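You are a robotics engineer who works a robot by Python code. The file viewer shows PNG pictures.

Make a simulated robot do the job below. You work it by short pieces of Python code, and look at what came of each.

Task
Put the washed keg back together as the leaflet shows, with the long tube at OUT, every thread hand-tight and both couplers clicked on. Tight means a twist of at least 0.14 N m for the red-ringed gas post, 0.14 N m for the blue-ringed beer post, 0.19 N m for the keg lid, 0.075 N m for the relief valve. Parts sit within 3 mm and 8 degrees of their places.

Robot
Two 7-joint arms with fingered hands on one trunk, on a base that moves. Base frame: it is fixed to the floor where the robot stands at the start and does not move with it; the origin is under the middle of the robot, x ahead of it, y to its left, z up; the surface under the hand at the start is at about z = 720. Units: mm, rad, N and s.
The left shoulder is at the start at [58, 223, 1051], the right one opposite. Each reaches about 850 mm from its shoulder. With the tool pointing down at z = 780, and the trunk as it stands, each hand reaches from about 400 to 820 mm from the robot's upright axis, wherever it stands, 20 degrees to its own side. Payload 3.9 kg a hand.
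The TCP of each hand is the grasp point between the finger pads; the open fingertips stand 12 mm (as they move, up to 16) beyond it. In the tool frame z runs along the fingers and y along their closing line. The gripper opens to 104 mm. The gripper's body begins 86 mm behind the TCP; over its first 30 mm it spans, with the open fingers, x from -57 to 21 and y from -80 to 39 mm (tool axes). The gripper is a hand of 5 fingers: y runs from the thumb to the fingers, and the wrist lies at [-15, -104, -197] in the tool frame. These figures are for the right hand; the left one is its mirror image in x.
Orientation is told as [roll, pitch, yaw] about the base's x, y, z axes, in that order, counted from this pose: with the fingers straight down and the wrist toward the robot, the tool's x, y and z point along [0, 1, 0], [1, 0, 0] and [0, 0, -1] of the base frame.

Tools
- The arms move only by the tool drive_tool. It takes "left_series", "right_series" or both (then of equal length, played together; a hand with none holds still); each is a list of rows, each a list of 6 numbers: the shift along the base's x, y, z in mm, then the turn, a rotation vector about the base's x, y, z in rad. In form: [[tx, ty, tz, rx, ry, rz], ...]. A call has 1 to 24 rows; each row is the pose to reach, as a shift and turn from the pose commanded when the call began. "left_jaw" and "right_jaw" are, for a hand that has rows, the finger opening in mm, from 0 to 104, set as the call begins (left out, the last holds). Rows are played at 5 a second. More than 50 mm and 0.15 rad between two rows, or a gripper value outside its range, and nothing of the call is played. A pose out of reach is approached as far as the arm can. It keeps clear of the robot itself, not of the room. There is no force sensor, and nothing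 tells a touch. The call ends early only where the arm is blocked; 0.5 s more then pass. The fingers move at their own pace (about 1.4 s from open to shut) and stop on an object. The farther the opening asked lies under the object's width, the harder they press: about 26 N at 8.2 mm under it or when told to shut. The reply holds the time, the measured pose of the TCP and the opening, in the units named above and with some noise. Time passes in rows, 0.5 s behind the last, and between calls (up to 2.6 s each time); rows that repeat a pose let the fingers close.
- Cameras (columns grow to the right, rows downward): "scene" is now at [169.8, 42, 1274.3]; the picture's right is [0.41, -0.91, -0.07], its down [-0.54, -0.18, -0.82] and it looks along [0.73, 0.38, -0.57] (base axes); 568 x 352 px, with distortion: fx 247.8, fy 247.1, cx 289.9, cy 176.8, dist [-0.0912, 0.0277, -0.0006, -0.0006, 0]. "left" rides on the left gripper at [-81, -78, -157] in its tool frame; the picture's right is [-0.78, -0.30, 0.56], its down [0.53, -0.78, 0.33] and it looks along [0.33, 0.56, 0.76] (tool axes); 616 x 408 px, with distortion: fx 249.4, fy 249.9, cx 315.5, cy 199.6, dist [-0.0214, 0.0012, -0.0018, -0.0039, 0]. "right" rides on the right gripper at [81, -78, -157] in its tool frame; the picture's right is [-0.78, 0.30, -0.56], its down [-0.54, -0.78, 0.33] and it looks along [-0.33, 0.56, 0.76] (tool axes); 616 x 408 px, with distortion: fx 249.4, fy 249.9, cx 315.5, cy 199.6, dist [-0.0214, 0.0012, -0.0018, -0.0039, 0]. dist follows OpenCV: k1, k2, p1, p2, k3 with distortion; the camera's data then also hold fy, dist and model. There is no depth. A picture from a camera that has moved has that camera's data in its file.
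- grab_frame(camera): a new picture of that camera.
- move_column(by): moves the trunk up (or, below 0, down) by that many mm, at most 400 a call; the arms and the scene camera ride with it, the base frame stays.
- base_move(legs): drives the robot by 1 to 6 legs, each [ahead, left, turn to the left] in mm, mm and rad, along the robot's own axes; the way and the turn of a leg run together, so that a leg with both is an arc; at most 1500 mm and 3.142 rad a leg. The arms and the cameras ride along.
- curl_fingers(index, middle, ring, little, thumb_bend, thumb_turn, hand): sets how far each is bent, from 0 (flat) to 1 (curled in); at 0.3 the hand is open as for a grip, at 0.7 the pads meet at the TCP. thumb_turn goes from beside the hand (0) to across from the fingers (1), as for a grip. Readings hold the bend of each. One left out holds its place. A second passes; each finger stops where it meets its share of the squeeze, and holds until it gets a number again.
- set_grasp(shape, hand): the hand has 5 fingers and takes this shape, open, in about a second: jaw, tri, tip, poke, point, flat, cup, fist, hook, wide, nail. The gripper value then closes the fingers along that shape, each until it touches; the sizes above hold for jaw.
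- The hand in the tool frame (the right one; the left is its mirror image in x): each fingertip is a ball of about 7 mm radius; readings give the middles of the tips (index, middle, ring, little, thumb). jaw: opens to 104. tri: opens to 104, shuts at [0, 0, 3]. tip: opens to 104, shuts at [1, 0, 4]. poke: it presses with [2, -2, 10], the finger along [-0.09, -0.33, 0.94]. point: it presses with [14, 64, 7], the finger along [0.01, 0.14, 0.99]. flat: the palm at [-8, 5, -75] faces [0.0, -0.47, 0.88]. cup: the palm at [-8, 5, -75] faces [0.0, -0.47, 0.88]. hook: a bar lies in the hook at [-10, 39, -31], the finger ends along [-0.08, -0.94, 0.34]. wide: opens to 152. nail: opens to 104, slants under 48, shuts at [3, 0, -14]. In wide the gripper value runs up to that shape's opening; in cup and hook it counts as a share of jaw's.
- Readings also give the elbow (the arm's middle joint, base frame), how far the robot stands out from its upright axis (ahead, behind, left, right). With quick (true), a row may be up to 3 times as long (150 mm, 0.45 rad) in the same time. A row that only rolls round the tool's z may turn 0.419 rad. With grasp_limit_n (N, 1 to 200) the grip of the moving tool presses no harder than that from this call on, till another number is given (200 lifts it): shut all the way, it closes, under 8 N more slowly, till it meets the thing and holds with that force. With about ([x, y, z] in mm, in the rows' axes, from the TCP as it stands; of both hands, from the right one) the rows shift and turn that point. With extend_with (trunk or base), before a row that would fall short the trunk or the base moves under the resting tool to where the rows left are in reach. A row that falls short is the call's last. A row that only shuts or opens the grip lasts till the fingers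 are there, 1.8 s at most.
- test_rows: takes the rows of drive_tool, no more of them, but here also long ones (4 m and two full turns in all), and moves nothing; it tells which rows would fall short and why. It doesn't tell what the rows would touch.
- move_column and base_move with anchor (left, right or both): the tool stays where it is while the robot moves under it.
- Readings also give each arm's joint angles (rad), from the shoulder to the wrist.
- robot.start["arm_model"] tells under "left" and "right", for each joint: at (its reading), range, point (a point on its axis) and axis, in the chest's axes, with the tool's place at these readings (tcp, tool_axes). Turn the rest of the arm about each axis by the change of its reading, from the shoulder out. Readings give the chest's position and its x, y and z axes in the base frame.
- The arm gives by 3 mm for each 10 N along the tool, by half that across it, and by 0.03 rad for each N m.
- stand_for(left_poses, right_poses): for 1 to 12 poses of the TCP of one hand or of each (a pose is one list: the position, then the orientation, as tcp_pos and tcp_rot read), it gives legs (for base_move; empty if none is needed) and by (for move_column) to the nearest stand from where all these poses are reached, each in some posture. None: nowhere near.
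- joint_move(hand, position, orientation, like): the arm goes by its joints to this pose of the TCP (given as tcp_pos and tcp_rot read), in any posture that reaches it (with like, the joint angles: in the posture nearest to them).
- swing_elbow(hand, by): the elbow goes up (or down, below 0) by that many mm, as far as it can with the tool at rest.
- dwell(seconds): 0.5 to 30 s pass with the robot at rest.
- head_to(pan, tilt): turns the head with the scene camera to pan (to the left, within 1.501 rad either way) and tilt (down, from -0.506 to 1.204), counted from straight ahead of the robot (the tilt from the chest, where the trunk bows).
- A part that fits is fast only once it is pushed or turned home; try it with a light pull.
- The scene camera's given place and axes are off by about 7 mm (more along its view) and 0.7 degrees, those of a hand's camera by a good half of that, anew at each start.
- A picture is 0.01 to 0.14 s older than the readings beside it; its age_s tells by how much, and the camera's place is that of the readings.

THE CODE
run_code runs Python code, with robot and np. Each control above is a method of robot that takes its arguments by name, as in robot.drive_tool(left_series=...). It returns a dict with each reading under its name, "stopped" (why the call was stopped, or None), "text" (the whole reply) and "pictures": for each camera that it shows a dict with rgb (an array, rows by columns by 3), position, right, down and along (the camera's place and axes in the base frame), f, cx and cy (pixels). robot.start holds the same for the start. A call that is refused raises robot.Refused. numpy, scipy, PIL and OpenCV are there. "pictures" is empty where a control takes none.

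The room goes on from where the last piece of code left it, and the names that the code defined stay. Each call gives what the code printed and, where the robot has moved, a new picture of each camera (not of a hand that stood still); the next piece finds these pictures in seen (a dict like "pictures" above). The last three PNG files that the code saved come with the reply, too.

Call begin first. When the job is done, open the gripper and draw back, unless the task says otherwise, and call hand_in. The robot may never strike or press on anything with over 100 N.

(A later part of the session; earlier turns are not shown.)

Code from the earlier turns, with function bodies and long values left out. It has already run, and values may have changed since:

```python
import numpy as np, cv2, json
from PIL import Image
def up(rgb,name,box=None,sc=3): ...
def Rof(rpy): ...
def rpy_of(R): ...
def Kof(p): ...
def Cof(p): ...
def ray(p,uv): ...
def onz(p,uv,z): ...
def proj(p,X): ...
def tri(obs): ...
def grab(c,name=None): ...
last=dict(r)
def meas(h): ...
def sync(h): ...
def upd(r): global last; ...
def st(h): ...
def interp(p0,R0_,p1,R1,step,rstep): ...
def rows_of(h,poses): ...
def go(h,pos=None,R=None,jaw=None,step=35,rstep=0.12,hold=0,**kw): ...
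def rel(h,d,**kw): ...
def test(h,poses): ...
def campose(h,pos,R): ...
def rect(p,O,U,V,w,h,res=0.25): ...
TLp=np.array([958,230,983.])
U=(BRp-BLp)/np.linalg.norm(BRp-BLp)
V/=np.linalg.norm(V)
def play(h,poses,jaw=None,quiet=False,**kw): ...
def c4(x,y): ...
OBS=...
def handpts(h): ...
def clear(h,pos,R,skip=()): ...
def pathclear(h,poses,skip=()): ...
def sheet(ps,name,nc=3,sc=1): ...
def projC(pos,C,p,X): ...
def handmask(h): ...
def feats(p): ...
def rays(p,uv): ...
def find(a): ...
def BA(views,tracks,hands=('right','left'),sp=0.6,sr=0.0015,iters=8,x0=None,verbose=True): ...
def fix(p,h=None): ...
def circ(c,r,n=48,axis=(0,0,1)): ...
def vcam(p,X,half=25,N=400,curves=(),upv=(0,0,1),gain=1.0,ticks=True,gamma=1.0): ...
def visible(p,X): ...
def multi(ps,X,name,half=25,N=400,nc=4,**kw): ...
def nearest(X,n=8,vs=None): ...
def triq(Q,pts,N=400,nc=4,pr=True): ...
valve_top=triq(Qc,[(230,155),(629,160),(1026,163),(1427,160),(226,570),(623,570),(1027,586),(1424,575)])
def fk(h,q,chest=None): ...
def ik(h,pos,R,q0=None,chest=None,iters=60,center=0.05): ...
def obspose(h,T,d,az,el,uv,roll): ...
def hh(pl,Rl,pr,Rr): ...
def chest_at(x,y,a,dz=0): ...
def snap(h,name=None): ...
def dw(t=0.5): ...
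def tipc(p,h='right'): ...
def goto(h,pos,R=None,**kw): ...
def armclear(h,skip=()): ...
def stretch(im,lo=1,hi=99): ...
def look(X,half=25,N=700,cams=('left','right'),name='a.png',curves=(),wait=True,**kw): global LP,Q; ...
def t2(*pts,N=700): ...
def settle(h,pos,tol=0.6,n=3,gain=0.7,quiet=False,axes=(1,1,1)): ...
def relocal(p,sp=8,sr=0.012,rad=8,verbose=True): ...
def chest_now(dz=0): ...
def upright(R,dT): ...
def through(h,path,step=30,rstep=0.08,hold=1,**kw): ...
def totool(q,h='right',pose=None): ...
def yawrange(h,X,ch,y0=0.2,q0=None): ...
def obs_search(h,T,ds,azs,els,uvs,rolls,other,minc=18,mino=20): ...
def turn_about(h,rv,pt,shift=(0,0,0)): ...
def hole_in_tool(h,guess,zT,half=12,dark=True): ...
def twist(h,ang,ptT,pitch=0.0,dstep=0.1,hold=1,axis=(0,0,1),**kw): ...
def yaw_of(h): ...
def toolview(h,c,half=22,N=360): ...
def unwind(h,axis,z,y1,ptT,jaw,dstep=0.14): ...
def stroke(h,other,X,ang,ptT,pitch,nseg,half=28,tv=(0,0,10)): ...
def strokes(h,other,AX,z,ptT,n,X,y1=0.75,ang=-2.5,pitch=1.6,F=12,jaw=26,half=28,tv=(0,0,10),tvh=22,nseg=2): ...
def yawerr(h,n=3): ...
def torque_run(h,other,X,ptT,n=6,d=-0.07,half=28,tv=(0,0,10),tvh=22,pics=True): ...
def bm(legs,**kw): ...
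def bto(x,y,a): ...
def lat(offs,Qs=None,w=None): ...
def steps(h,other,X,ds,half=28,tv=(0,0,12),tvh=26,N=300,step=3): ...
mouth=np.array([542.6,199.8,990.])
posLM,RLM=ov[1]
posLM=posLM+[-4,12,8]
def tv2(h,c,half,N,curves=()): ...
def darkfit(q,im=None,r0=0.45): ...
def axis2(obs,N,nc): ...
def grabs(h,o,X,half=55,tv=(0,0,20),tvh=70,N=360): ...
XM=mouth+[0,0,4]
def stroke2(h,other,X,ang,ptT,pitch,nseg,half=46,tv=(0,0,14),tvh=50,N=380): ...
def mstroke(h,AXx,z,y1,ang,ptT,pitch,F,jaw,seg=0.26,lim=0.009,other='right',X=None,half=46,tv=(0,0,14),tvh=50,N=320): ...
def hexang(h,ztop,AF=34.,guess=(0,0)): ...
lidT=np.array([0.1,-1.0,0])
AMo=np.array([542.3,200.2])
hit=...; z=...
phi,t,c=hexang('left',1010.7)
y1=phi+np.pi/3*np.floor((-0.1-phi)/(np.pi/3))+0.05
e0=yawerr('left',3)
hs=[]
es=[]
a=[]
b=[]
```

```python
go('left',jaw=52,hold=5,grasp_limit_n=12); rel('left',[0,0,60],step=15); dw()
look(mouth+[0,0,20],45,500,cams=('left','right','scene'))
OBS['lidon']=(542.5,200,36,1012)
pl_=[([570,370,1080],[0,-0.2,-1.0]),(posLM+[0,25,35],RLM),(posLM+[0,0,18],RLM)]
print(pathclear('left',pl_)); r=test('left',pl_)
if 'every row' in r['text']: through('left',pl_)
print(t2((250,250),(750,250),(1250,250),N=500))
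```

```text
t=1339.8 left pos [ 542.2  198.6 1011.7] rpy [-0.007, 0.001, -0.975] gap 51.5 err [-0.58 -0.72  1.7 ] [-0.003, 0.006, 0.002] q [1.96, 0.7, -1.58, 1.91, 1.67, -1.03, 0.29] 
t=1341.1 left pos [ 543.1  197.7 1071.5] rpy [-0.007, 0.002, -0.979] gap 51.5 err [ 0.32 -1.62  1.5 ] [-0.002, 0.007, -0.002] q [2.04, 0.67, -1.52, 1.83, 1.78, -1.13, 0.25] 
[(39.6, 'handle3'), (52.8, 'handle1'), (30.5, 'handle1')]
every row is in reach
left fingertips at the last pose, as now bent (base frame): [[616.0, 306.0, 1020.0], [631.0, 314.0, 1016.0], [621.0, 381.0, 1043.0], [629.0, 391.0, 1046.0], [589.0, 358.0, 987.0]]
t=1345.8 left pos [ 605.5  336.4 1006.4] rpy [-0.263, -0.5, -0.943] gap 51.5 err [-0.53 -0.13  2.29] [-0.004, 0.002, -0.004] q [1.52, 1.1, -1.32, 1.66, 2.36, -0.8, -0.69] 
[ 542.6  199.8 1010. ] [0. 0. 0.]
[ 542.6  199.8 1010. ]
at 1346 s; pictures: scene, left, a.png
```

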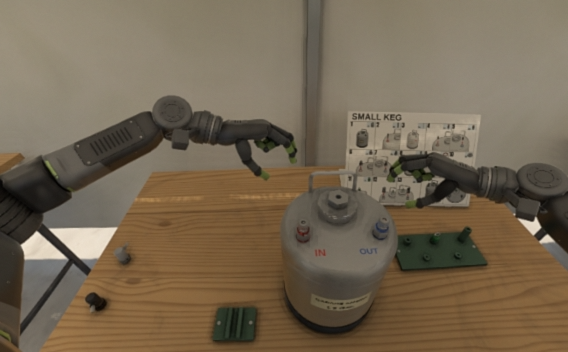

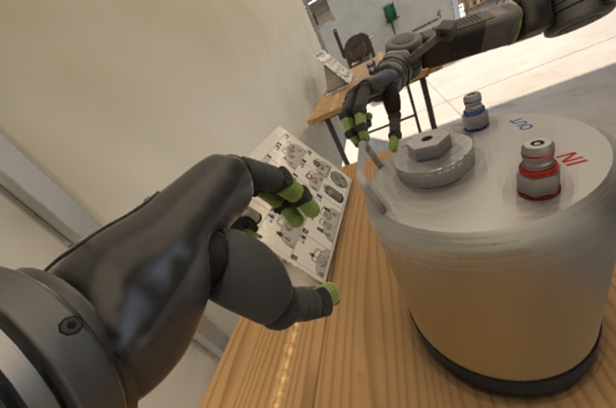

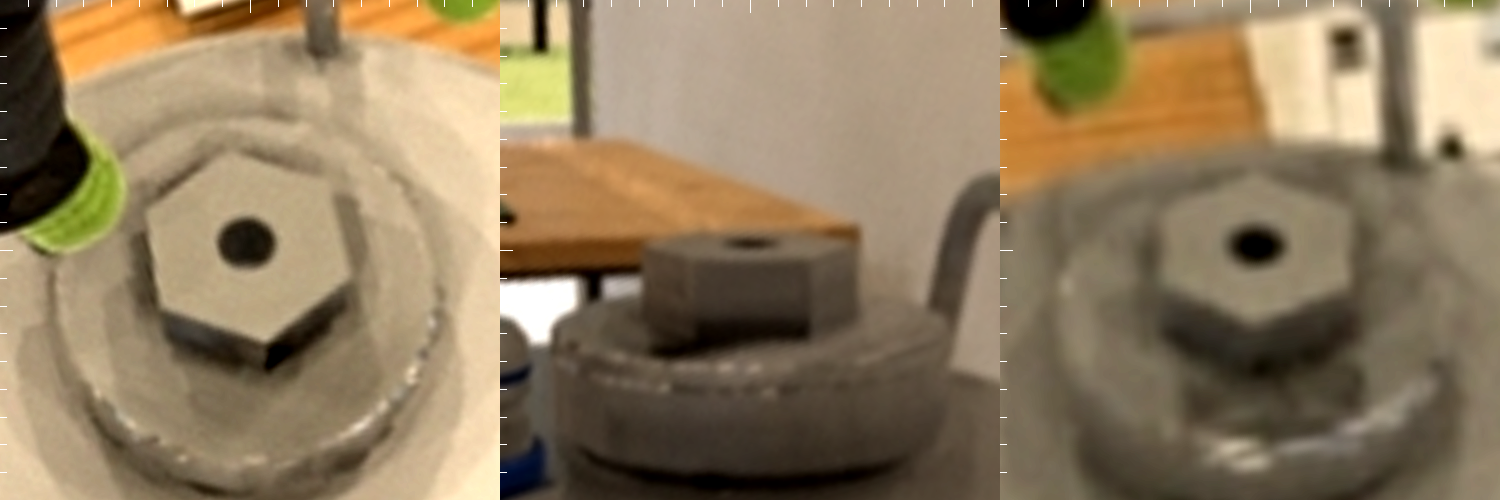

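```python
lidhole=t2((246,242),(749,243),(1256,245),N=500)
Tl=TLp+U*330+V*245; n_=np.cross(U,V); n_*=np.sign(-n_[0]); print(Tl,n_,np.arctan2(n_[1],n_[0]),np.arcsin(n_[2]))
ovr=obs_search('right',Tl,[250,290],[-2.9,-2.6],[0.55,0.75],[(200,130),(200,250),(260,330)],[-0.6,0,0.6],[meas('left')],minc=30,mino=30)
```

```text
[ 542.88  199.56 1011.37] [1.06 0.46 0.86]
[ 918.05 -119.56  770.55] [-0.84 -0.21  0.5 ] -2.9012328952599855 0.5213204981984525
0 250 -2.9 0.55 (200, 130) -0.6 [ 886.74 -233.07  850.83] [-0.62 -0.34  0.66] (42.4, 'leaflet') 441 [ 1.29  0.45 -0.81  0.46  1.45 -0.42 -1.24] 0.43 [ 403.91 -200.46 1008.38]
1 250 -2.9 0.55 (200, 130) 0 [ 854.79 -244.77  795.67] [-0.07 -0.42  0.13] (38.2, 'table') 441 [ 1.21  0.53 -0.93  0.52  1.44 -0.38 -0.52] 0.48 [ 385.91 -221.4   990.02]
2 250 -2.9 0.55 (200, 250) 0.6 [ 874.28 -211.28  806.3 ] [ 0.65 -0.63 -0.43] (38.8, 'table') 441 [ 1.05  0.27  0.2   0.4   1.59 -0.42 -1.16] 0.37 [ 387.12 -162.49  941.27]
3 250 -2.9 0.75 (200, 250) 0.6 [ 882.42 -209.28  818.39] [ 0.51 -0.47 -0.36] (35.4, 'leaflet') 431 [ 1.19  0.41 -0.59  0.39  1.56 -0.32 -0.43] 0.35 [ 397.82 -188.73  980.21]
4 290 -2.9 0.55 (200, 130) -0.6 [ 853.63 -241.23  871.74] [-0.62 -0.34  0.66] (82.4, 'leaflet') 439 [ 1.27  0.69 -1.08  0.86  1.28 -0.39 -0.73] 0.82 [ 365.93 -265.19 1013.77]
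5 290 -2.9 0.55 (200, 130) 0 [ 821.68 -252.93  816.58] [-0.07 -0.42  0.13] (59.1, 'table') 439 [ 1.22  0.76 -1.18  0.88  1.23 -0.35 -0.02] 0.85 [ 348.12 -281.81 1005.25]
6 290 -2.9 0.55 (200, 250) -0.6 [ 868.1  -164.27  891.39] [-0.59 -0.56  1.02] (81.6, 'leaflet') 439 [ 1.18  0.4  -0.23  0.54  1.57 -0.82 -1.76] 0.51 [ 397.5  -192.18  982.83]
7 290 -2.9 0.55 (200, 250) 0 [ 861.12 -202.25  865.51] [ 0.01 -0.78  0.32] (77.7, 'sock') 439 [ 1.03  0.4  -0.07  0.63  1.58 -0.63 -1.32] 0.6 [ 374.46 -195.71  943.36]
8 290 -2.9 0.55 (200, 250) 0.6 [ 841.17 -219.44  827.2 ] [ 0.65 -0.63 -0.43] (40.2, 'sock') 439 [ 0.86  0.52 -0.37  0.84  1.58 -0.22 -0.45] 0.81 [ 331.58 -226.13  911.7 ]
9 290 -2.9 0.55 (260, 330) 0.6 [ 865.36 -165.76  877.16] [ 0.79 -0.89 -0.23] (68.3, 'sock') 439 [ 1.22  0.3   0.55  0.13  1.63 -0.87 -1.63] 0.09 [ 405.77 -176.29  986.94]
10 290 -2.9 0.75 (200, 130) -0.6 [ 874.92 -235.99  887.93] [-0.53 -0.16  0.64] (64.4, 'leaflet') 427 [ 1.46  0.45 -1.    0.4   1.35 -0.66 -1.02] 0.37 [ 418.1  -195.76 1055.03]
11 290 -2.9 0.75 (200, 130) 0 [ 832.99 -250.15  840.59] [-0.09 -0.22  0.14] (78.3, 'leaflet') 427 [ 1.36  0.62 -1.13  0.66  1.28 -0.65 -0.2 ] 0.62 [ 386.44 -244.81 1031.09]
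12 290 -2.9 0.75 (200, 130) 0.6 [ 788.25 -226.7   799.98] [ 0.32 -0.07 -0.34] (32.8, 'sock') 427 [ 1.29  0.77 -1.27  0.94  1.19 -0.66  0.66] 0.9 [ 353.08 -283.01 1020.04]
13 290 -2.9 0.75 (200, 250) 0 [ 880.89 -197.38  878.53] [ 0.03 -0.58  0.31] (60.3, 'leaflet') 427 [ 1.31  0.4  -0.38  0.32  1.55 -0.65 -1.15] 0.29 [ 411.92 -188.96 1017.54]
14 290 -2.9 0.75 (200, 250) 0.6 [ 854.   -216.28  845.65] [ 0.51 -0.47 -0.36] (53.8, 'sock') 427 [ 1.53  0.69 -1.97  0.81  1.95  0.06  0.38] 0.6 [ 379.98 -264.63 1064.17]
at 1346 s; pictures: none, as the robot has not moved
```

```python
p11,R11=ovr[11]; p11=p11+[12,25,5]
pr_=[([650,20,990],[0.25,-0.55,1.0]),([700,-140,950],[0,-0.25,0.5]),(p11,R11)]
print(pathclear('right',pr_)); r=test('right',pr_)
if 'every row' in r['text']:
    through('right',pr_); dw(); ps=[snap('right')]
    for d_ in ([0.7,0.9,0.5],[-0.9,0.8,-0.4],[0.3,-1.4,0.8]):
        rel('right',np.array(d_)*2,quiet=True); dw(); ps.append(snap('right'))
    ims=[rect(p,TLp+V*190,U,V,425,110,0.22).astype(np.float32) for p in ps]
    acc=ims[0].copy()
    for im in ims[1:]:
        W_=np.eye(2,3,dtype=np.float32)
        try: _,W_=cv2.findTransformECC(ims[0].mean(2),im.mean(2),W_,cv2.MOTION_AFFINE)
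        except Exception as e: print(e)
        acc+=cv2.warpAffine(im,W_,im.shape[1::-1],flags=cv2.INTER_CUBIC|cv2.WARP_INVERSE_MAP)
    acc/=len(ims); Image.fromarray(stretch(255*(np.clip(acc,0,255)/255)**0.7)).save('a.png'); pLeaf=ps[0]; print(armclear('right'))
```

```text
[(55.6, 'keg'), (97.7, 'keg'), (64.7, 'leaflet')]
every row is in reach
right fingertips at the last pose, as now bent (base frame): [[878.0, -211.0, 847.0], [880.0, -228.0, 850.0], [829.0, -246.0, 900.0], [828.0, -257.0, 906.0], [813.0, -229.0, 834.0]]
t=1350.3 right pos [ 846.8 -225.1  846.5] rpy [-0.096, -0.225, 0.133] gap 53.5 err [1.81 0.05 0.91] [-0.001, -0.001, -0.003] q [1.46, 0.58, -1.4, 0.63, 1.41, -0.59, -0.11] 
(194, 'sock')
at 1355 s; pictures: scene, right, a.png
```

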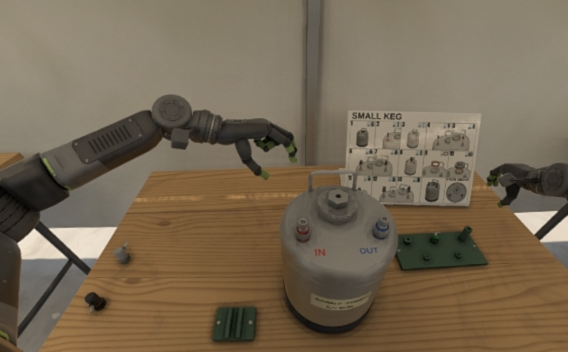

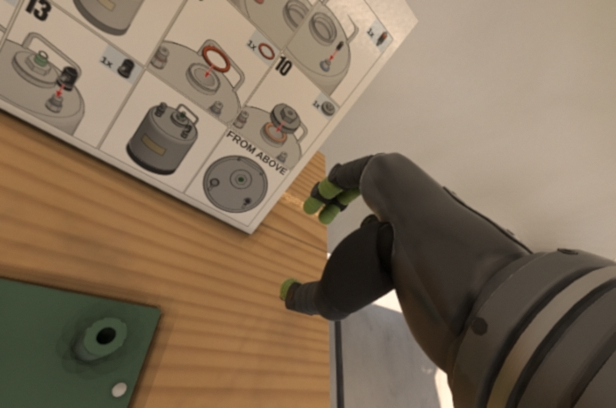

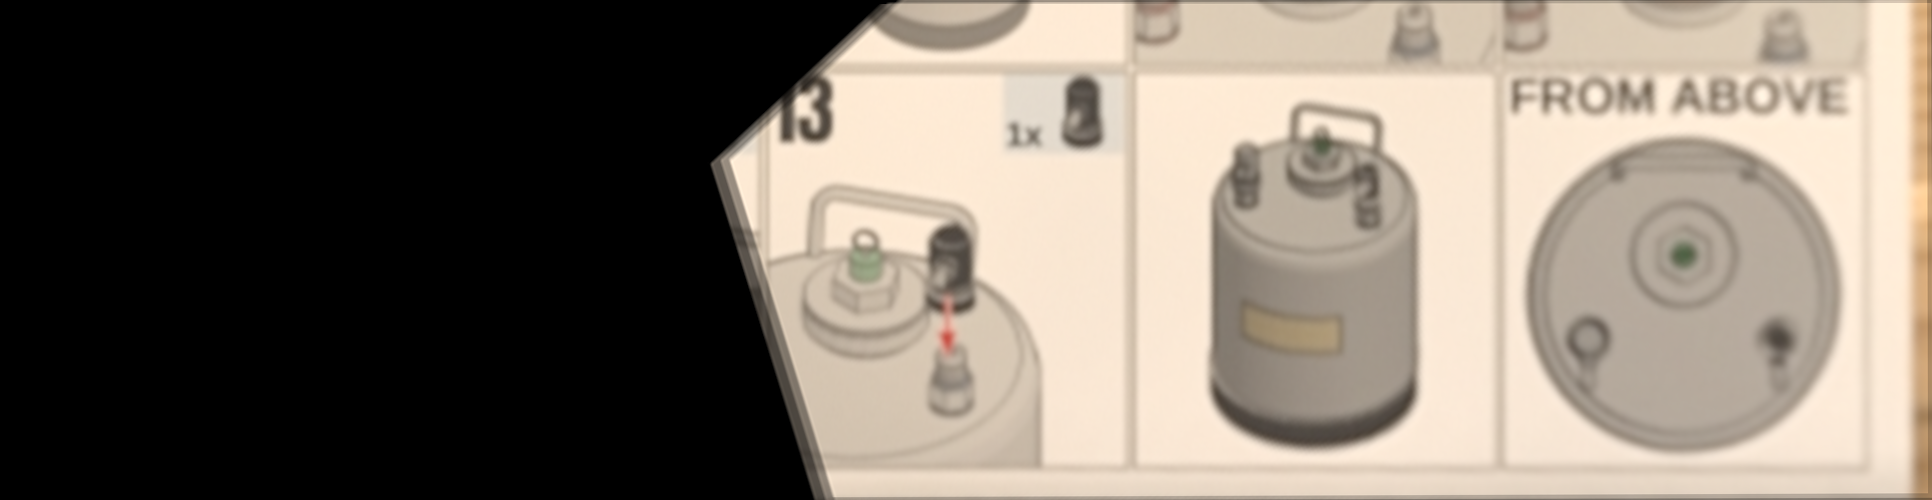

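```python
VV=[]
for pr_ in ([([800,-190,860],[-0.09,-0.22,0.14]),([770,-120,830],[-0.15,-0.55,0.55])],[([740,-90,835],[0,-0.2,0.5]),([725,-76,815],[0,0,0.2])],[([725,-76,815],[0,0,1.5])]):
    print(pathclear('right',pr_)); r=test('right',pr_)
    if 'every row' not in r['text']: break
    through('right',pr_); dw(); VV.append(snap('right'))
VV.append(snap('scene'))
Q=[vcam(p,valve_top,30,560)[1] for p in VV]; sheet([stretch(vcam(p,valve_top,30,560,gamma=0.7)[0]) for p in VV],'a.png',2)
```

```text
[(59.5, 'sock'), (11.4, 'sock')]
every row is in reach
right fingertips at the last pose, as now bent (base frame): [[793.0, -96.0, 842.0], [801.0, -111.0, 845.0], [748.0, -152.0, 876.0], [749.0, -163.0, 882.0], [747.0, -134.0, 808.0]]
t=1357.2 right pos [ 770.6 -119.7  829.1] rpy [-0.147, -0.552, 0.549] gap 53.5 err [ 0.6  0.3 -0.9] [0.003, -0.0, 0.001] q [1.35, 0.9, -1.57, 1.33, 1.09, -0.07, 0.22] 
[(17.9, 'sock'), (56.8, 'valve')]
every row is in reach
right fingertips at the last pose, as now bent (base frame): [[757.0, -60.0, 810.0], [761.0, -76.0, 811.0], [724.0, -101.0, 870.0], [725.0, -112.0, 876.0], [691.0, -82.0, 811.0]]
t=1360.6 right pos [724.7 -74.5 814.7] rpy [-0.001, 0.002, 0.203] gap 53.5 err [-0.3  1.5 -0.3] [-0.001, 0.002, 0.003] q [1.78, 0.68, -2.04, 1.37, 1.31, -0.64, 0.71] 
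[(30.5, 'sock')]
every row is in reach
right fingertips at the last pose, as now bent (base frame): [[719.0, -41.0, 810.0], [736.0, -42.0, 811.0], [750.0, -84.0, 870.0], [761.0, -86.0, 876.0], [723.0, -110.0, 811.0]]
t=1365.7 right pos [725.6 -74.7 813.6] rpy [0.001, -0.003, 1.505] gap 53.5 err [ 0.6  1.3 -1.4] [0.003, 0.001, 0.005] q [1.51, 0.34, -1.5, 0.33, 2.15, -1.42, -1.61]
at 1366 s; pictures: scene, right, a.png
```

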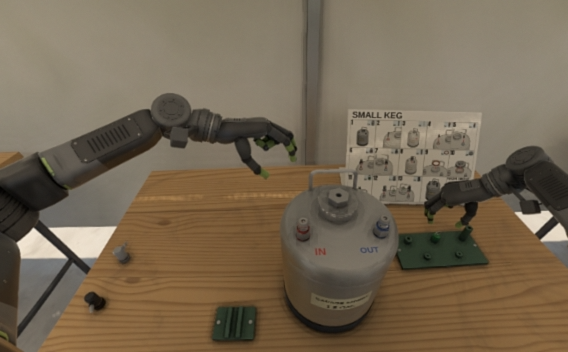

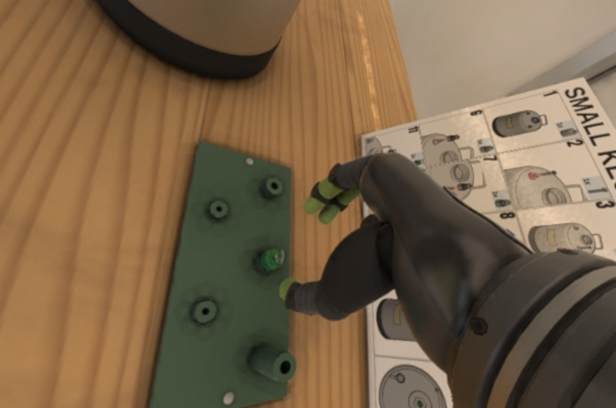

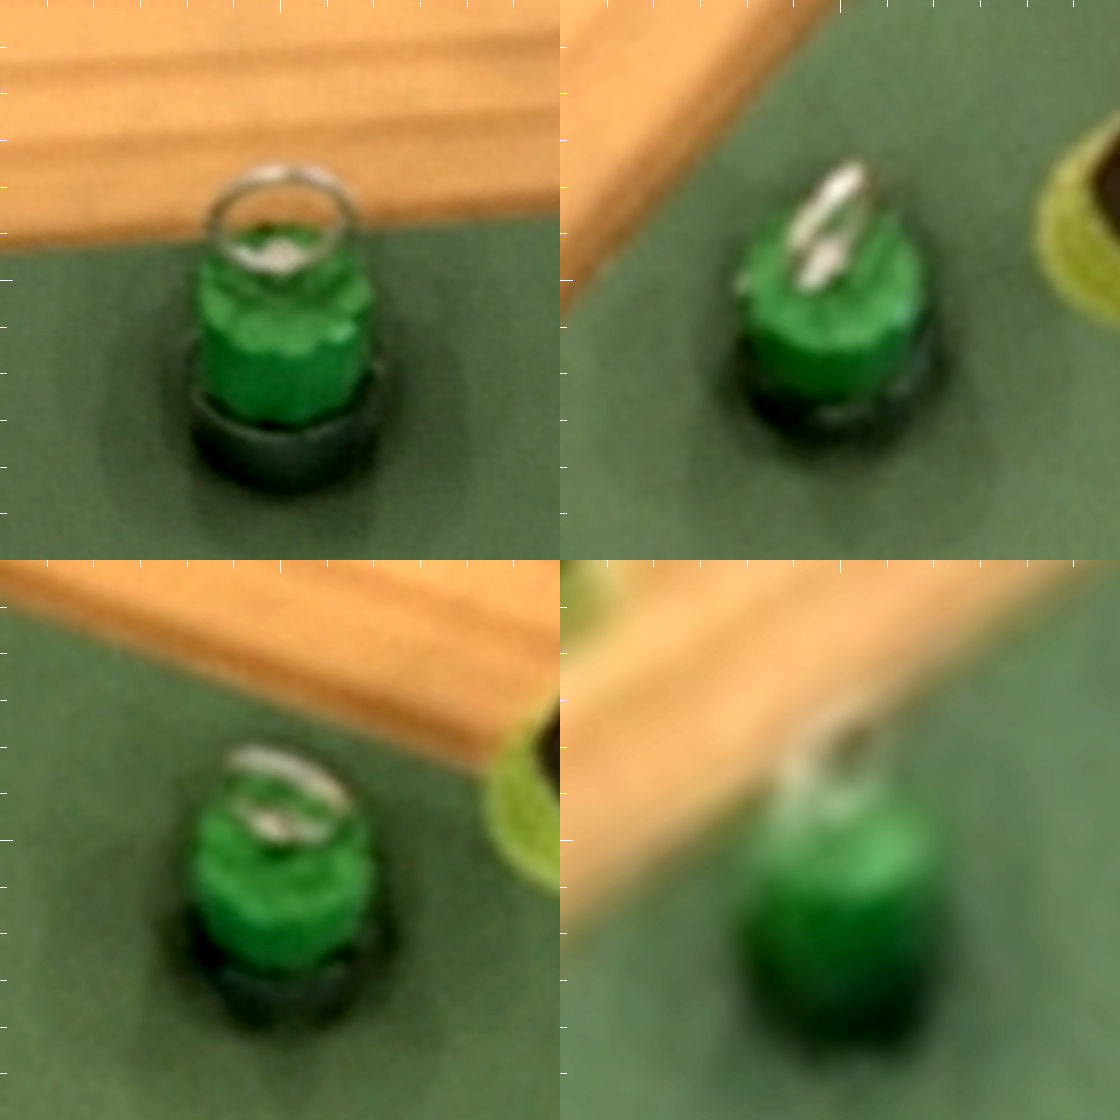

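```python
vt=triq(Q,[(285,290),(833,283),(283,856),(848,845)],N=560,nc=2)
rt=triq(Q,[(282,172),(838,185),(288,768)],N=560,nc=2)
cv_=[circ(vt,9.3),circ(vt-[0,0,12],9.3),circ(vt-[0,0,14],10.5),circ(np.r_[vt[:2],728],10.5)]
sheet([stretch(vcam(p,valve_top,30,560,gamma=0.6,curves=cv_)[0]) for p in VV[:3]],'a.png',3)
print([np.degrees(np.arctan2(*(p['position']-vt)[[1,0]])) for p in VV])
```

```text
[725.28 -76.72 751.42] [0.03 1.04 0.8  0.67]
[725.92 -76.82 769.94] [0.78 1.2  0.54]
[np.float64(-166.60474979271214), np.float64(145.48053868005928), np.float64(-139.18227060044256), np.float64(153.224273179066)]
at 1366 s; pictures: a.png
```

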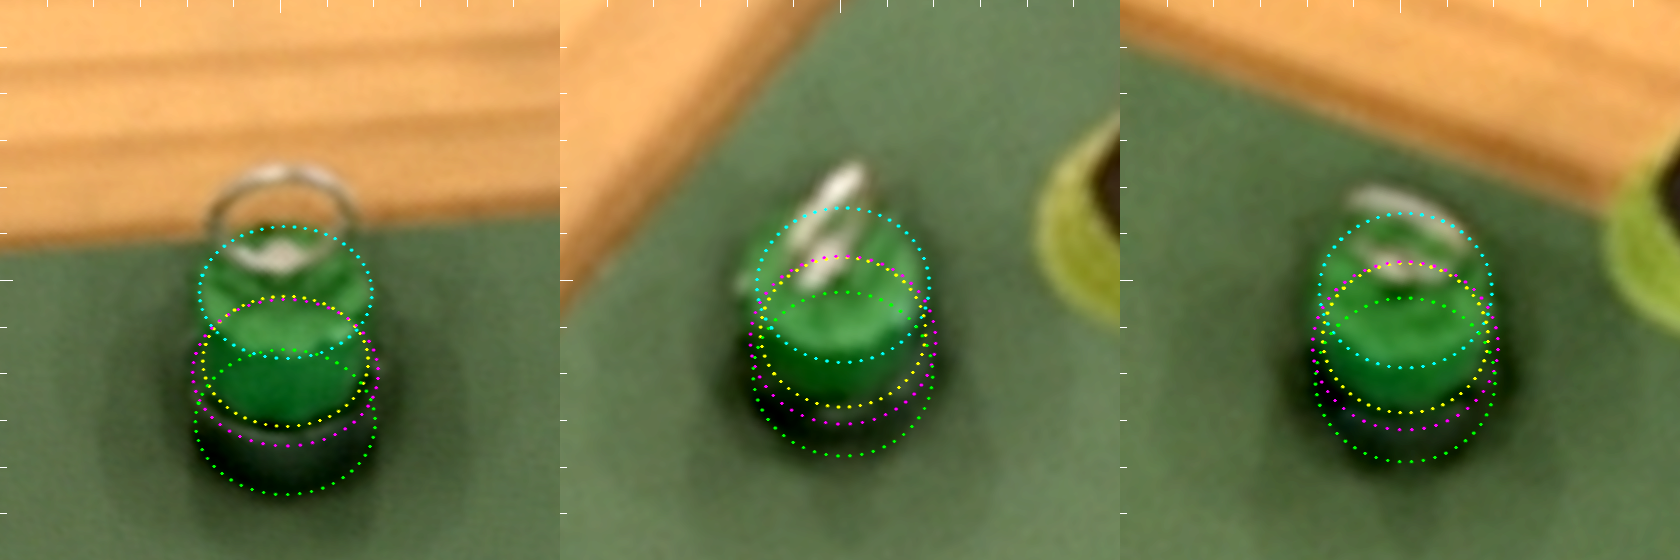

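```python
vt=np.array([725.3,-76.6,752.2]); Rv=Rof([0,0,0.3]); vT=np.array([0,0.3,0])
tg=vt[:2]-(Rv@vT)[:2]
go('right',np.r_[tg,815],Rv,jaw=36,quiet=True)
go('right',np.r_[tg,785],Rv,step=12,hold=1); settle('right',np.r_[tg,785]); dw()
zt=meas('right')[0][2]-vt[2]; a0=tv2('right',(0,0,zt),30,560,[circ([0,0.3,zt],9.3),circ([0,0.3,zt+12],9.3)])[0]
goto('right',np.r_[tg,762],Rv,step=8,hold=1); settle('right',np.r_[tg,762]); dw()
zt=meas('right')[0][2]-vt[2]; a1,q=tv2('right',(0,0,zt),30,560,[circ([0,0.3,zt],9.3),circ([0,0.3,zt+12],9.3)])
sheet([a0,a1],'a.png',2); print(zt,last['right_fingertips'])
for y in (-0.6,-0.3,0.5,1.5,2.0,2.3): print(y,ik('right',lidhole+[0,0,12],[0,0,y],q0=[2.0,0.4,-1.4,1.6,1.8,-1.2,0])[:3],hh(*meas('left'),lidhole+[0,0,12],Rof([0,0,y])))
```

```text
t=1369.7 right pos [725.5 -75.4 783.8] rpy [-0.001, 0.002, 0.302] gap 37.0 err [ 0.49  1.29 -1.2 ] [-0.002, 0.002, 0.002] q [1.71, 0.67, -2.05, 1.31, 1.38, -0.55, 0.53] 
settled right [727.6 -75.8 783.5] res [ 2.59  0.89 -1.5 ] [0.0, 0.002, 0.301]
t=1373.5 right pos [725.4 -77.6 763.4] rpy [-0.001, 0.001, 0.302] gap 37.0 err [ 1.8   1.1  -0.94] [-0.003, 0.001, 0.004] q [1.68, 0.65, -2.07, 1.28, 1.37, -0.5, 0.55] 
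settled right [725.5 -77.5 762.1] res [ 0.49 -0.81  0.1 ] [-0.001, 0.002, 0.302]
9.899999999999977 [[8.7, 25.0, 4.0], [-8.8, 25.3, 3.2], [-25.5, -6.8, -54.3], [-35.8, -8.0, -62.5], [-0.4, -25.8, 3.1]]
-0.6 (array([ 2.25, -0.01, -1.83,  1.59,  1.6 , -1.66,  2.09]), np.float64(6.265589555842102e-13), np.float64(0.35110773478657675)) 74.65032790027763
-0.3 (array([ 2.19,  0.1 , -1.76,  1.71,  1.45, -1.57,  1.88]), np.float64(3.822547579563264e-13), np.float64(0.43561676779569036)) 79.21047187753547
0.5 (array([ 1.94,  0.35, -1.5 ,  1.84,  1.3 , -1.32,  1.06]), np.float64(9.105121796486746e-13), np.float64(0.6687732568602083)) 48.80284584219531
1.5 (array([ 1.68,  0.35, -1.22,  1.56,  1.76, -1.3 , -0.28]), np.float64(4.917967398388753e-13), np.float64(0.7029106664613185)) 35.561493717327764
2.0 (array([ 1.69,  0.23, -1.21,  1.3 ,  1.99, -1.52, -0.87]), np.float64(5.540422603455829e-13), np.float64(0.48651500195014585)) 55.13827897792555
2.3 (array([ 1.73,  0.14, -1.26,  1.12,  2.11, -1.68, -1.19]), np.float64(5.238435374732581e-13), np.float64(0.3310002698966974)) 71.09088739149257
at 1376 s; pictures: scene, right, a.png
```

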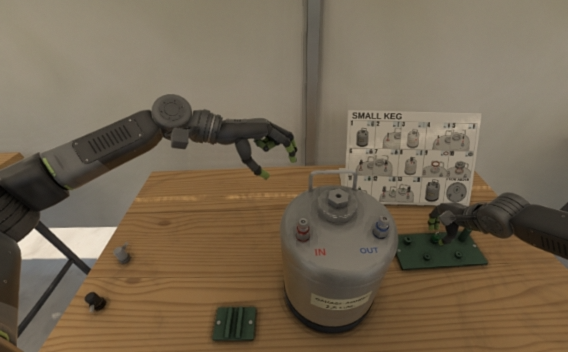

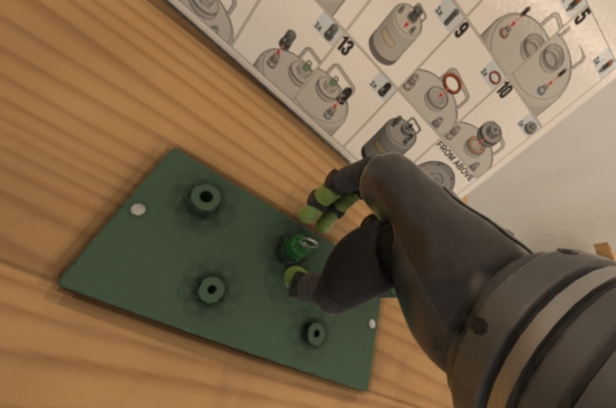

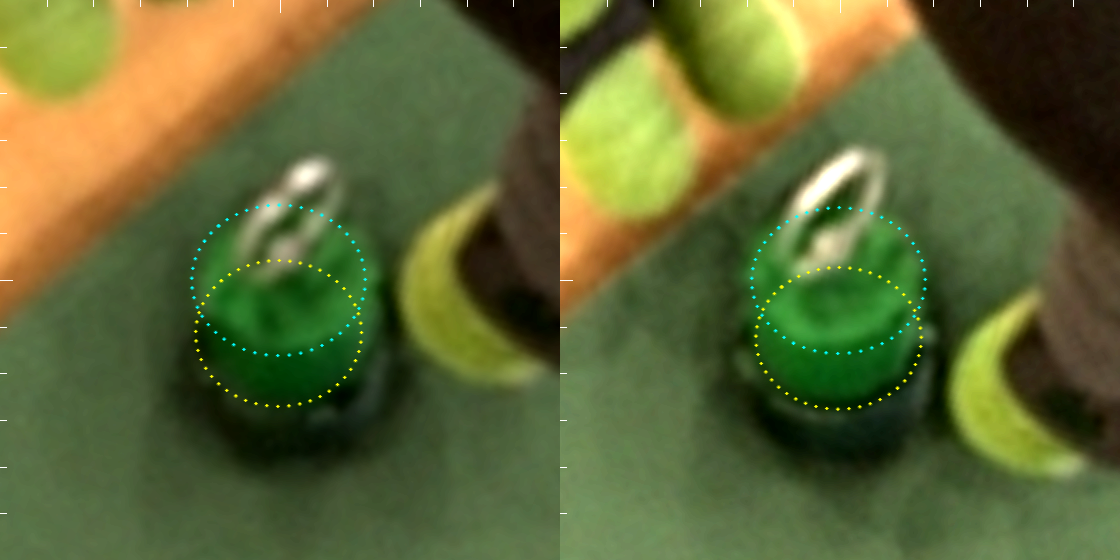

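```python
goto('right',np.r_[meas('right')[0][:2]+[0.3,0.2],752.3],Rv,step=5,hold=1); settle('right',np.r_[meas('right')[0][:2],752.3],axes=(0,0,1)); dw()
cvv=[circ([0,0.3,0],9.3),circ([0,0.3,12],9.3)]
a0=tv2('right',(0,0,5),30,480,cvv)[0]
go('right',jaw=0,hold=9,grasp_limit_n=8); dw(); print(last['right_fingertips']); a1=tv2('right',(0,0,5),30,480,cvv)[0]
rel('right',[0,0,8],step=3,hold=1); dw(); a2=tv2('right',(0,0,5),30,480,cvv)[0]
rel('right',[0,0,18],step=5,hold=1); dw(); a3=tv2('right',(0,0,5),30,480,cvv)[0]
sheet([a0,a1,a2,a3],'a.png',4); print(last['right_fingertips'])
```

```text
t=1376.5 right pos [724.5 -76.3 750.8] rpy [-0.001, 0.004, 0.302] gap 37.0 err [ 0.01  1.13 -3.11] [-0.005, 0.006, 0.006] q [1.65, 0.64, -2.07, 1.26, 1.36, -0.48, 0.55] 
settled right [725.7 -77.4 751.3] res [ 1.2 -1.1 -1. ] [-0.001, 0.002, 0.302]
t=1381.7 right pos [725.9 -77.  751.4] rpy [-0.001, 0.002, 0.302] gap 12.5 err [ 1.41  0.43 -1.53] [-0.004, 0.004, 0.006] q [1.65, 0.64, -2.07, 1.26, 1.36, -0.48, 0.55] 
[[9.3, 9.4, 4.4], [-8.6, 11.6, 3.3], [-24.9, -3.6, -66.1], [-37.0, -4.8, -70.5], [-0.5, -14.9, 2.4]]
t=1383.4 right pos [725.2 -76.6 759.3] rpy [-0.001, 0.002, 0.302] gap 12.8 err [ 0.71  0.83 -1.63] [-0.004, 0.004, 0.006] q [1.66, 0.65, -2.06, 1.27, 1.36, -0.5, 0.55] 
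t=1385.1 right pos [723.9 -77.6 777.5] rpy [-0.001, 0.002, 0.302] gap 13.2 err [-0.59 -0.17 -1.43] [-0.004, 0.004, 0.006] q [1.7, 0.67, -2.05, 1.3, 1.38, -0.53, 0.54] 
[[8.8, 9.1, 3.9], [-9.6, 11.6, 2.9], [-24.9, -3.6, -66.1], [-37.0, -4.8, -70.5], [1.5, -14.5, 2.6]]
at 1386 s; pictures: scene, right, a.png
```

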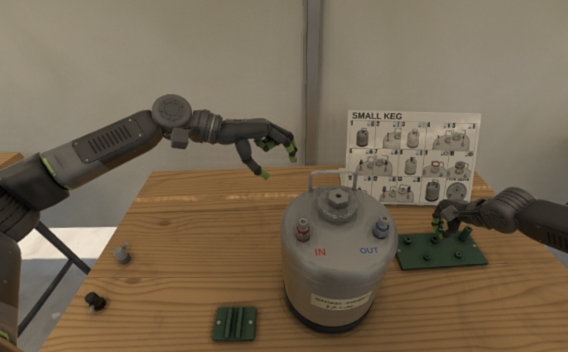

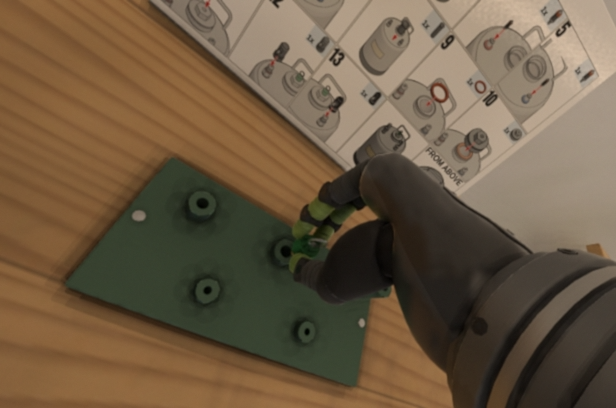

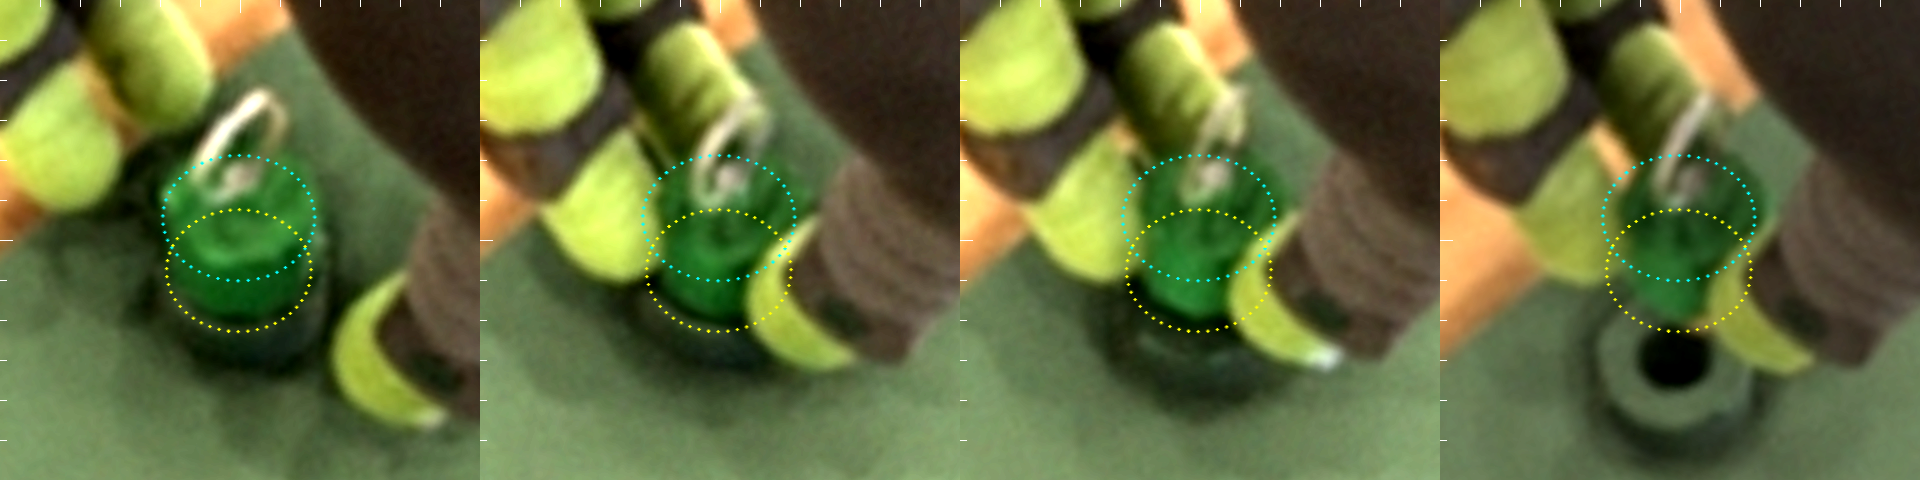

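```python
Rv2=Rof([0,0,0.75])
pr_=[([715,-76,860],Rv),([650,-60,1000],[0,0,0.5]),([600,30,1075],Rv2),(np.r_[lidhole[:2],1075],Rv2),(np.r_[lidhole[:2],1048],Rv2)]
print(pathclear('right',pr_,skip=('valve',))); r=test('right',pr_)
if 'every row' in r['text']:
    through('right',pr_,step=25); print(last['right_fingertips'])
    look(lidhole+[0,0,20],36,620,cams=('right','left','scene'),gamma=0.7,curves=[np.array([lidhole-[0,0,10],lidhole+[0,0,60]])])
```

```text
[(51.1, 'sock'), (93.2, 'keg'), (88.0, 'keg'), (39.0, 'handle2'), (12.3, 'handle2')]
every row is in reach
right fingertips at the last pose, as now bent (base frame): [[544.0, 213.0, 1043.0], [558.0, 202.0, 1044.0], [557.0, 179.0, 1113.0], [565.0, 170.0, 1118.0], [532.0, 191.0, 1045.0]]
t=1393.0 right pos [ 543.9  200.3 1046.5] rpy [-0.004, 0.004, 0.75] gap 12.1 err [ 1.02  0.74 -1.5 ] [-0.006, 0.0, 0.0] q [2.27, 0.37, -1.83, 1.79, 1.69, -0.92, 0.73] 
[[8.8, 9.1, 3.9], [-9.1, 11.4, 3.3], [-24.9, -3.6, -66.1], [-37.0, -4.8, -70.5], [0.5, -17.1, 3.5]]
at 1393 s; pictures: scene, right, a.png
```

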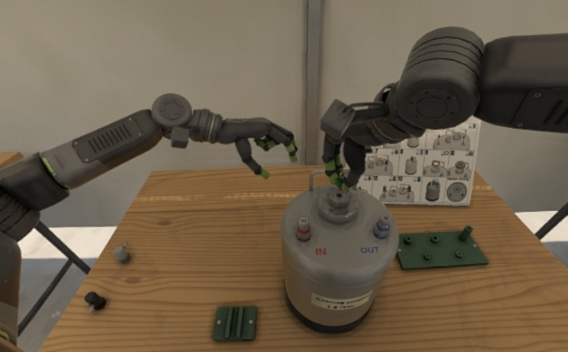

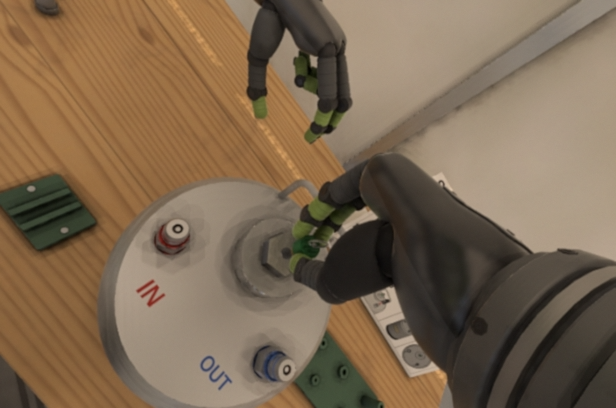

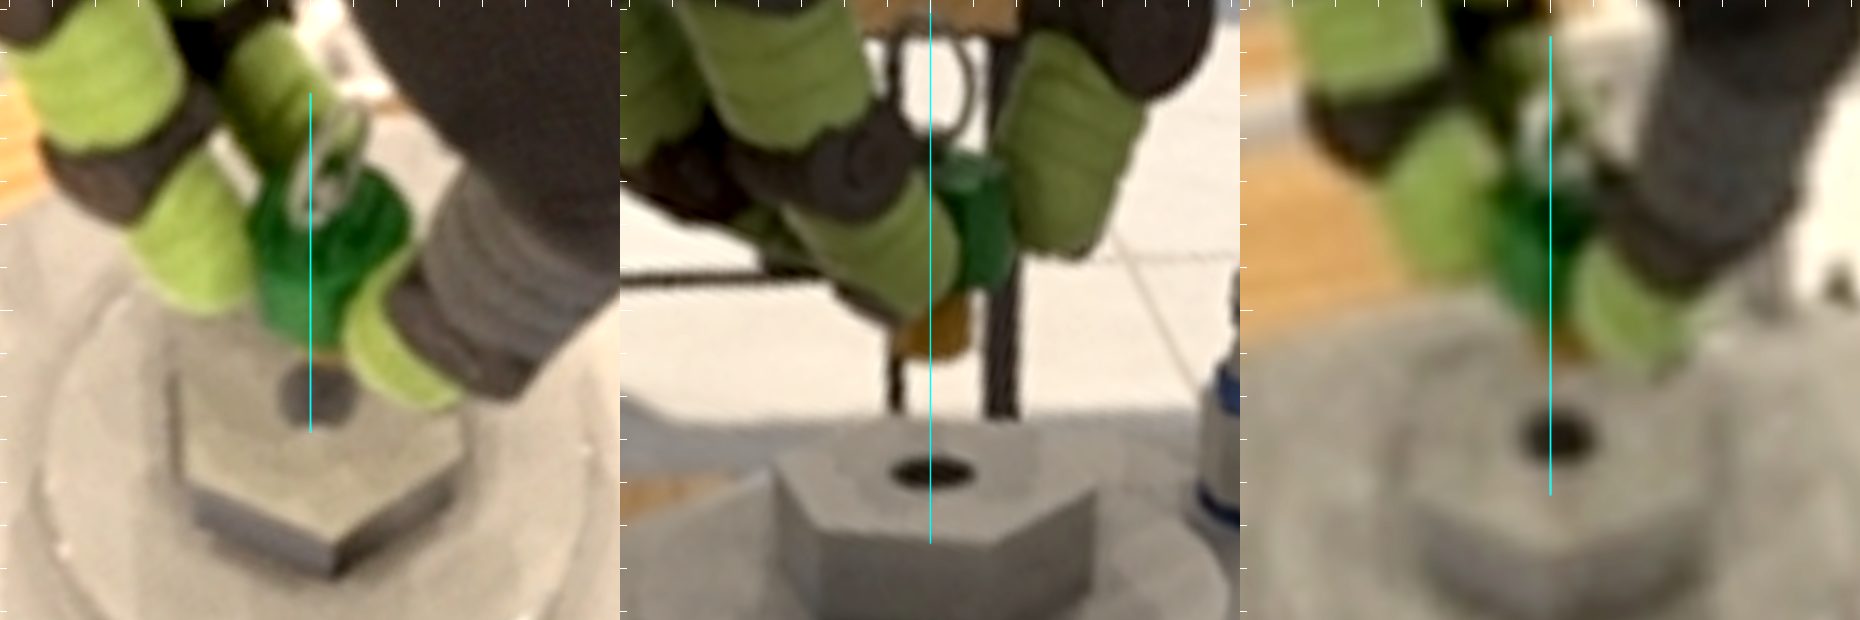

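```python
d=lat([0.8,0.2,0.5])
rel('right',np.r_[-d,-10],step=4,hold=2)
look(lidhole+[0,0,8],22,620,cams=('right','left','scene'),gamma=0.7)
```

```text
A [[-0.03, -1.0], [-0.97, -0.24], [0.06, -1.0]] x [-0.06 -0.65] res [-0.15  0.01  0.15]
t=1394.8 right pos [ 544.   200.  1037.1] rpy [-0.004, 0.005, 0.75] gap 11.9 err [ 1.06 -0.21 -0.9 ] [-0.006, 0.001, 0.0] q [2.26, 0.36, -1.84, 1.8, 1.67, -0.9, 0.75]
at 1395 s; pictures: scene, right, a.png
```

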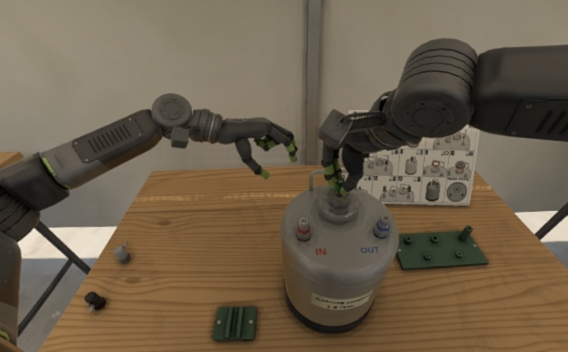

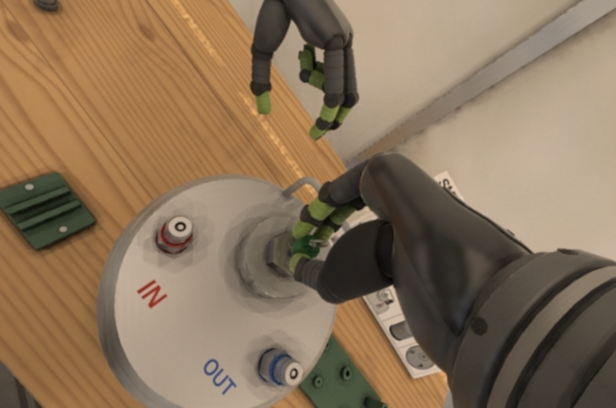

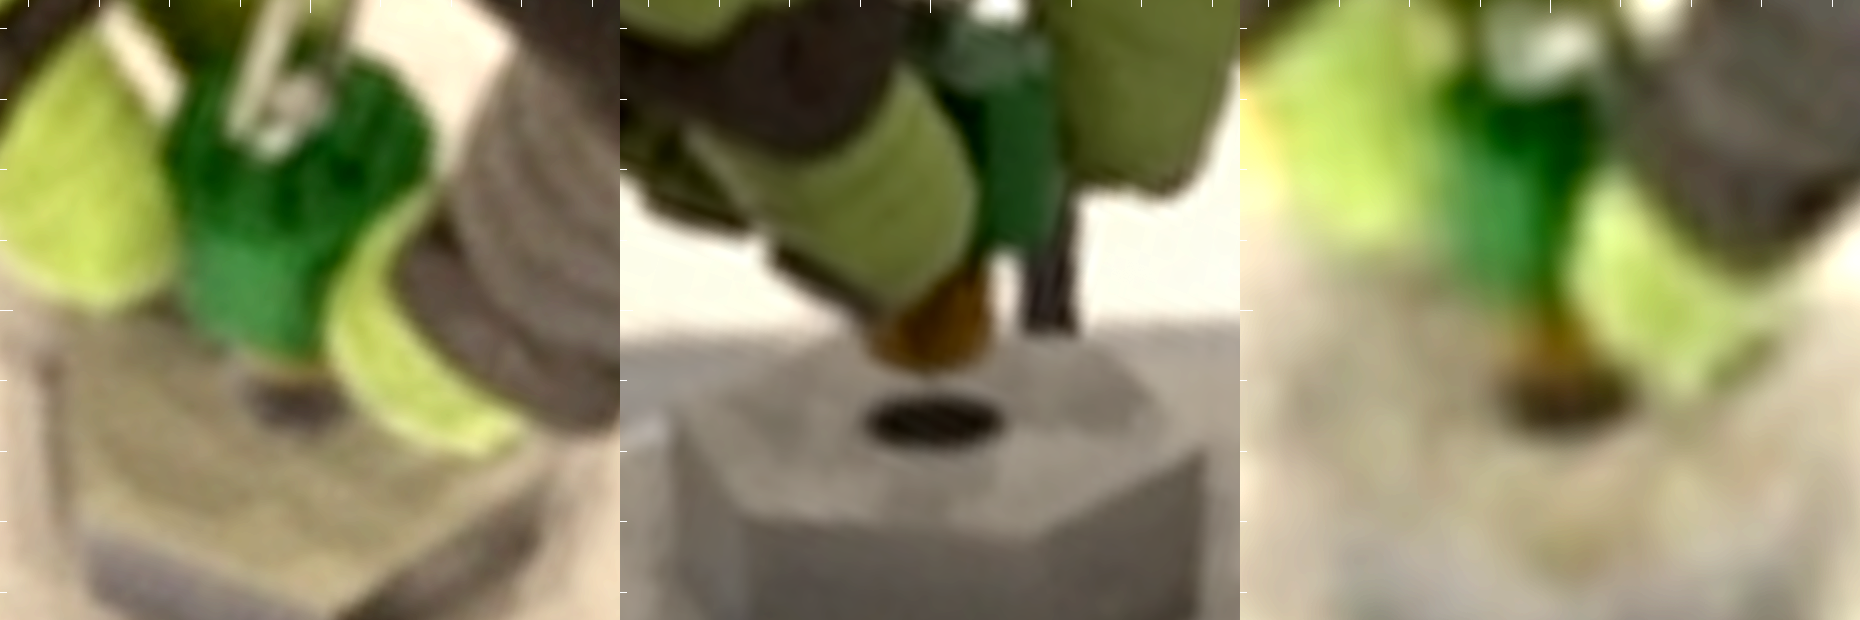

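```python
d=lat([-0.5,-0.35,-0.55])
def steps2(h,other,X,ds,half=20,tv=(0,0,10),tvh=22,N=400,step=3,g=0.7):
    a=[];b=[];c=[]
    for d in list(ds):
        if d is not None: rel(h,d,step=step,hold=1); dw()
        a.append(stretch(toolview(h,tv,tvh,N)[0]));b.append(stretch(vcam(snap(other),X,half,N,gamma=g)[0]))
    sheet(a+b,'b.png',len(a)); print(last[h+'_fingertips'])
steps2('right','left',lidhole+[0,0,8],[np.r_[-d*0.8,-4],[0,0,-2.5],[0,0,-2]],N=480)
```

```text
A [[-0.06, -1.0], [-0.97, -0.24], [0.06, -1.0]] x [0.22 0.53] res [-0.04  0.    0.04]
t=1396.4 right pos [ 542.2  201.6 1033.6] rpy [-0.004, 0.005, 0.75] gap 12.1 err [-0.56  1.81 -0.4 ] [-0.006, 0.001, 0.0] q [2.25, 0.36, -1.85, 1.81, 1.66, -0.89, 0.76] 
t=1397.5 right pos [ 543.1  201.8 1031.1] rpy [-0.004, 0.005, 0.75] gap 12.1 err [ 0.34  2.01 -0.4 ] [-0.006, 0.001, 0.0] q [2.25, 0.36, -1.85, 1.81, 1.65, -0.89, 0.76] 
t=1398.6 right pos [ 542.6  201.  1027.7] rpy [-0.004, 0.005, 0.75] gap 12.2 err [-0.16  1.21 -1.8 ] [-0.006, 0.001, 0.0] q [2.25, 0.37, -1.85, 1.82, 1.64, -0.89, 0.76] 
[[8.8, 9.1, 3.9], [-9.1, 11.4, 3.3], [-24.9, -3.6, -66.1], [-37.0, -4.8, -70.5], [0.0, -15.6, 2.7]]
at 1399 s; pictures: scene, right, b.png
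```

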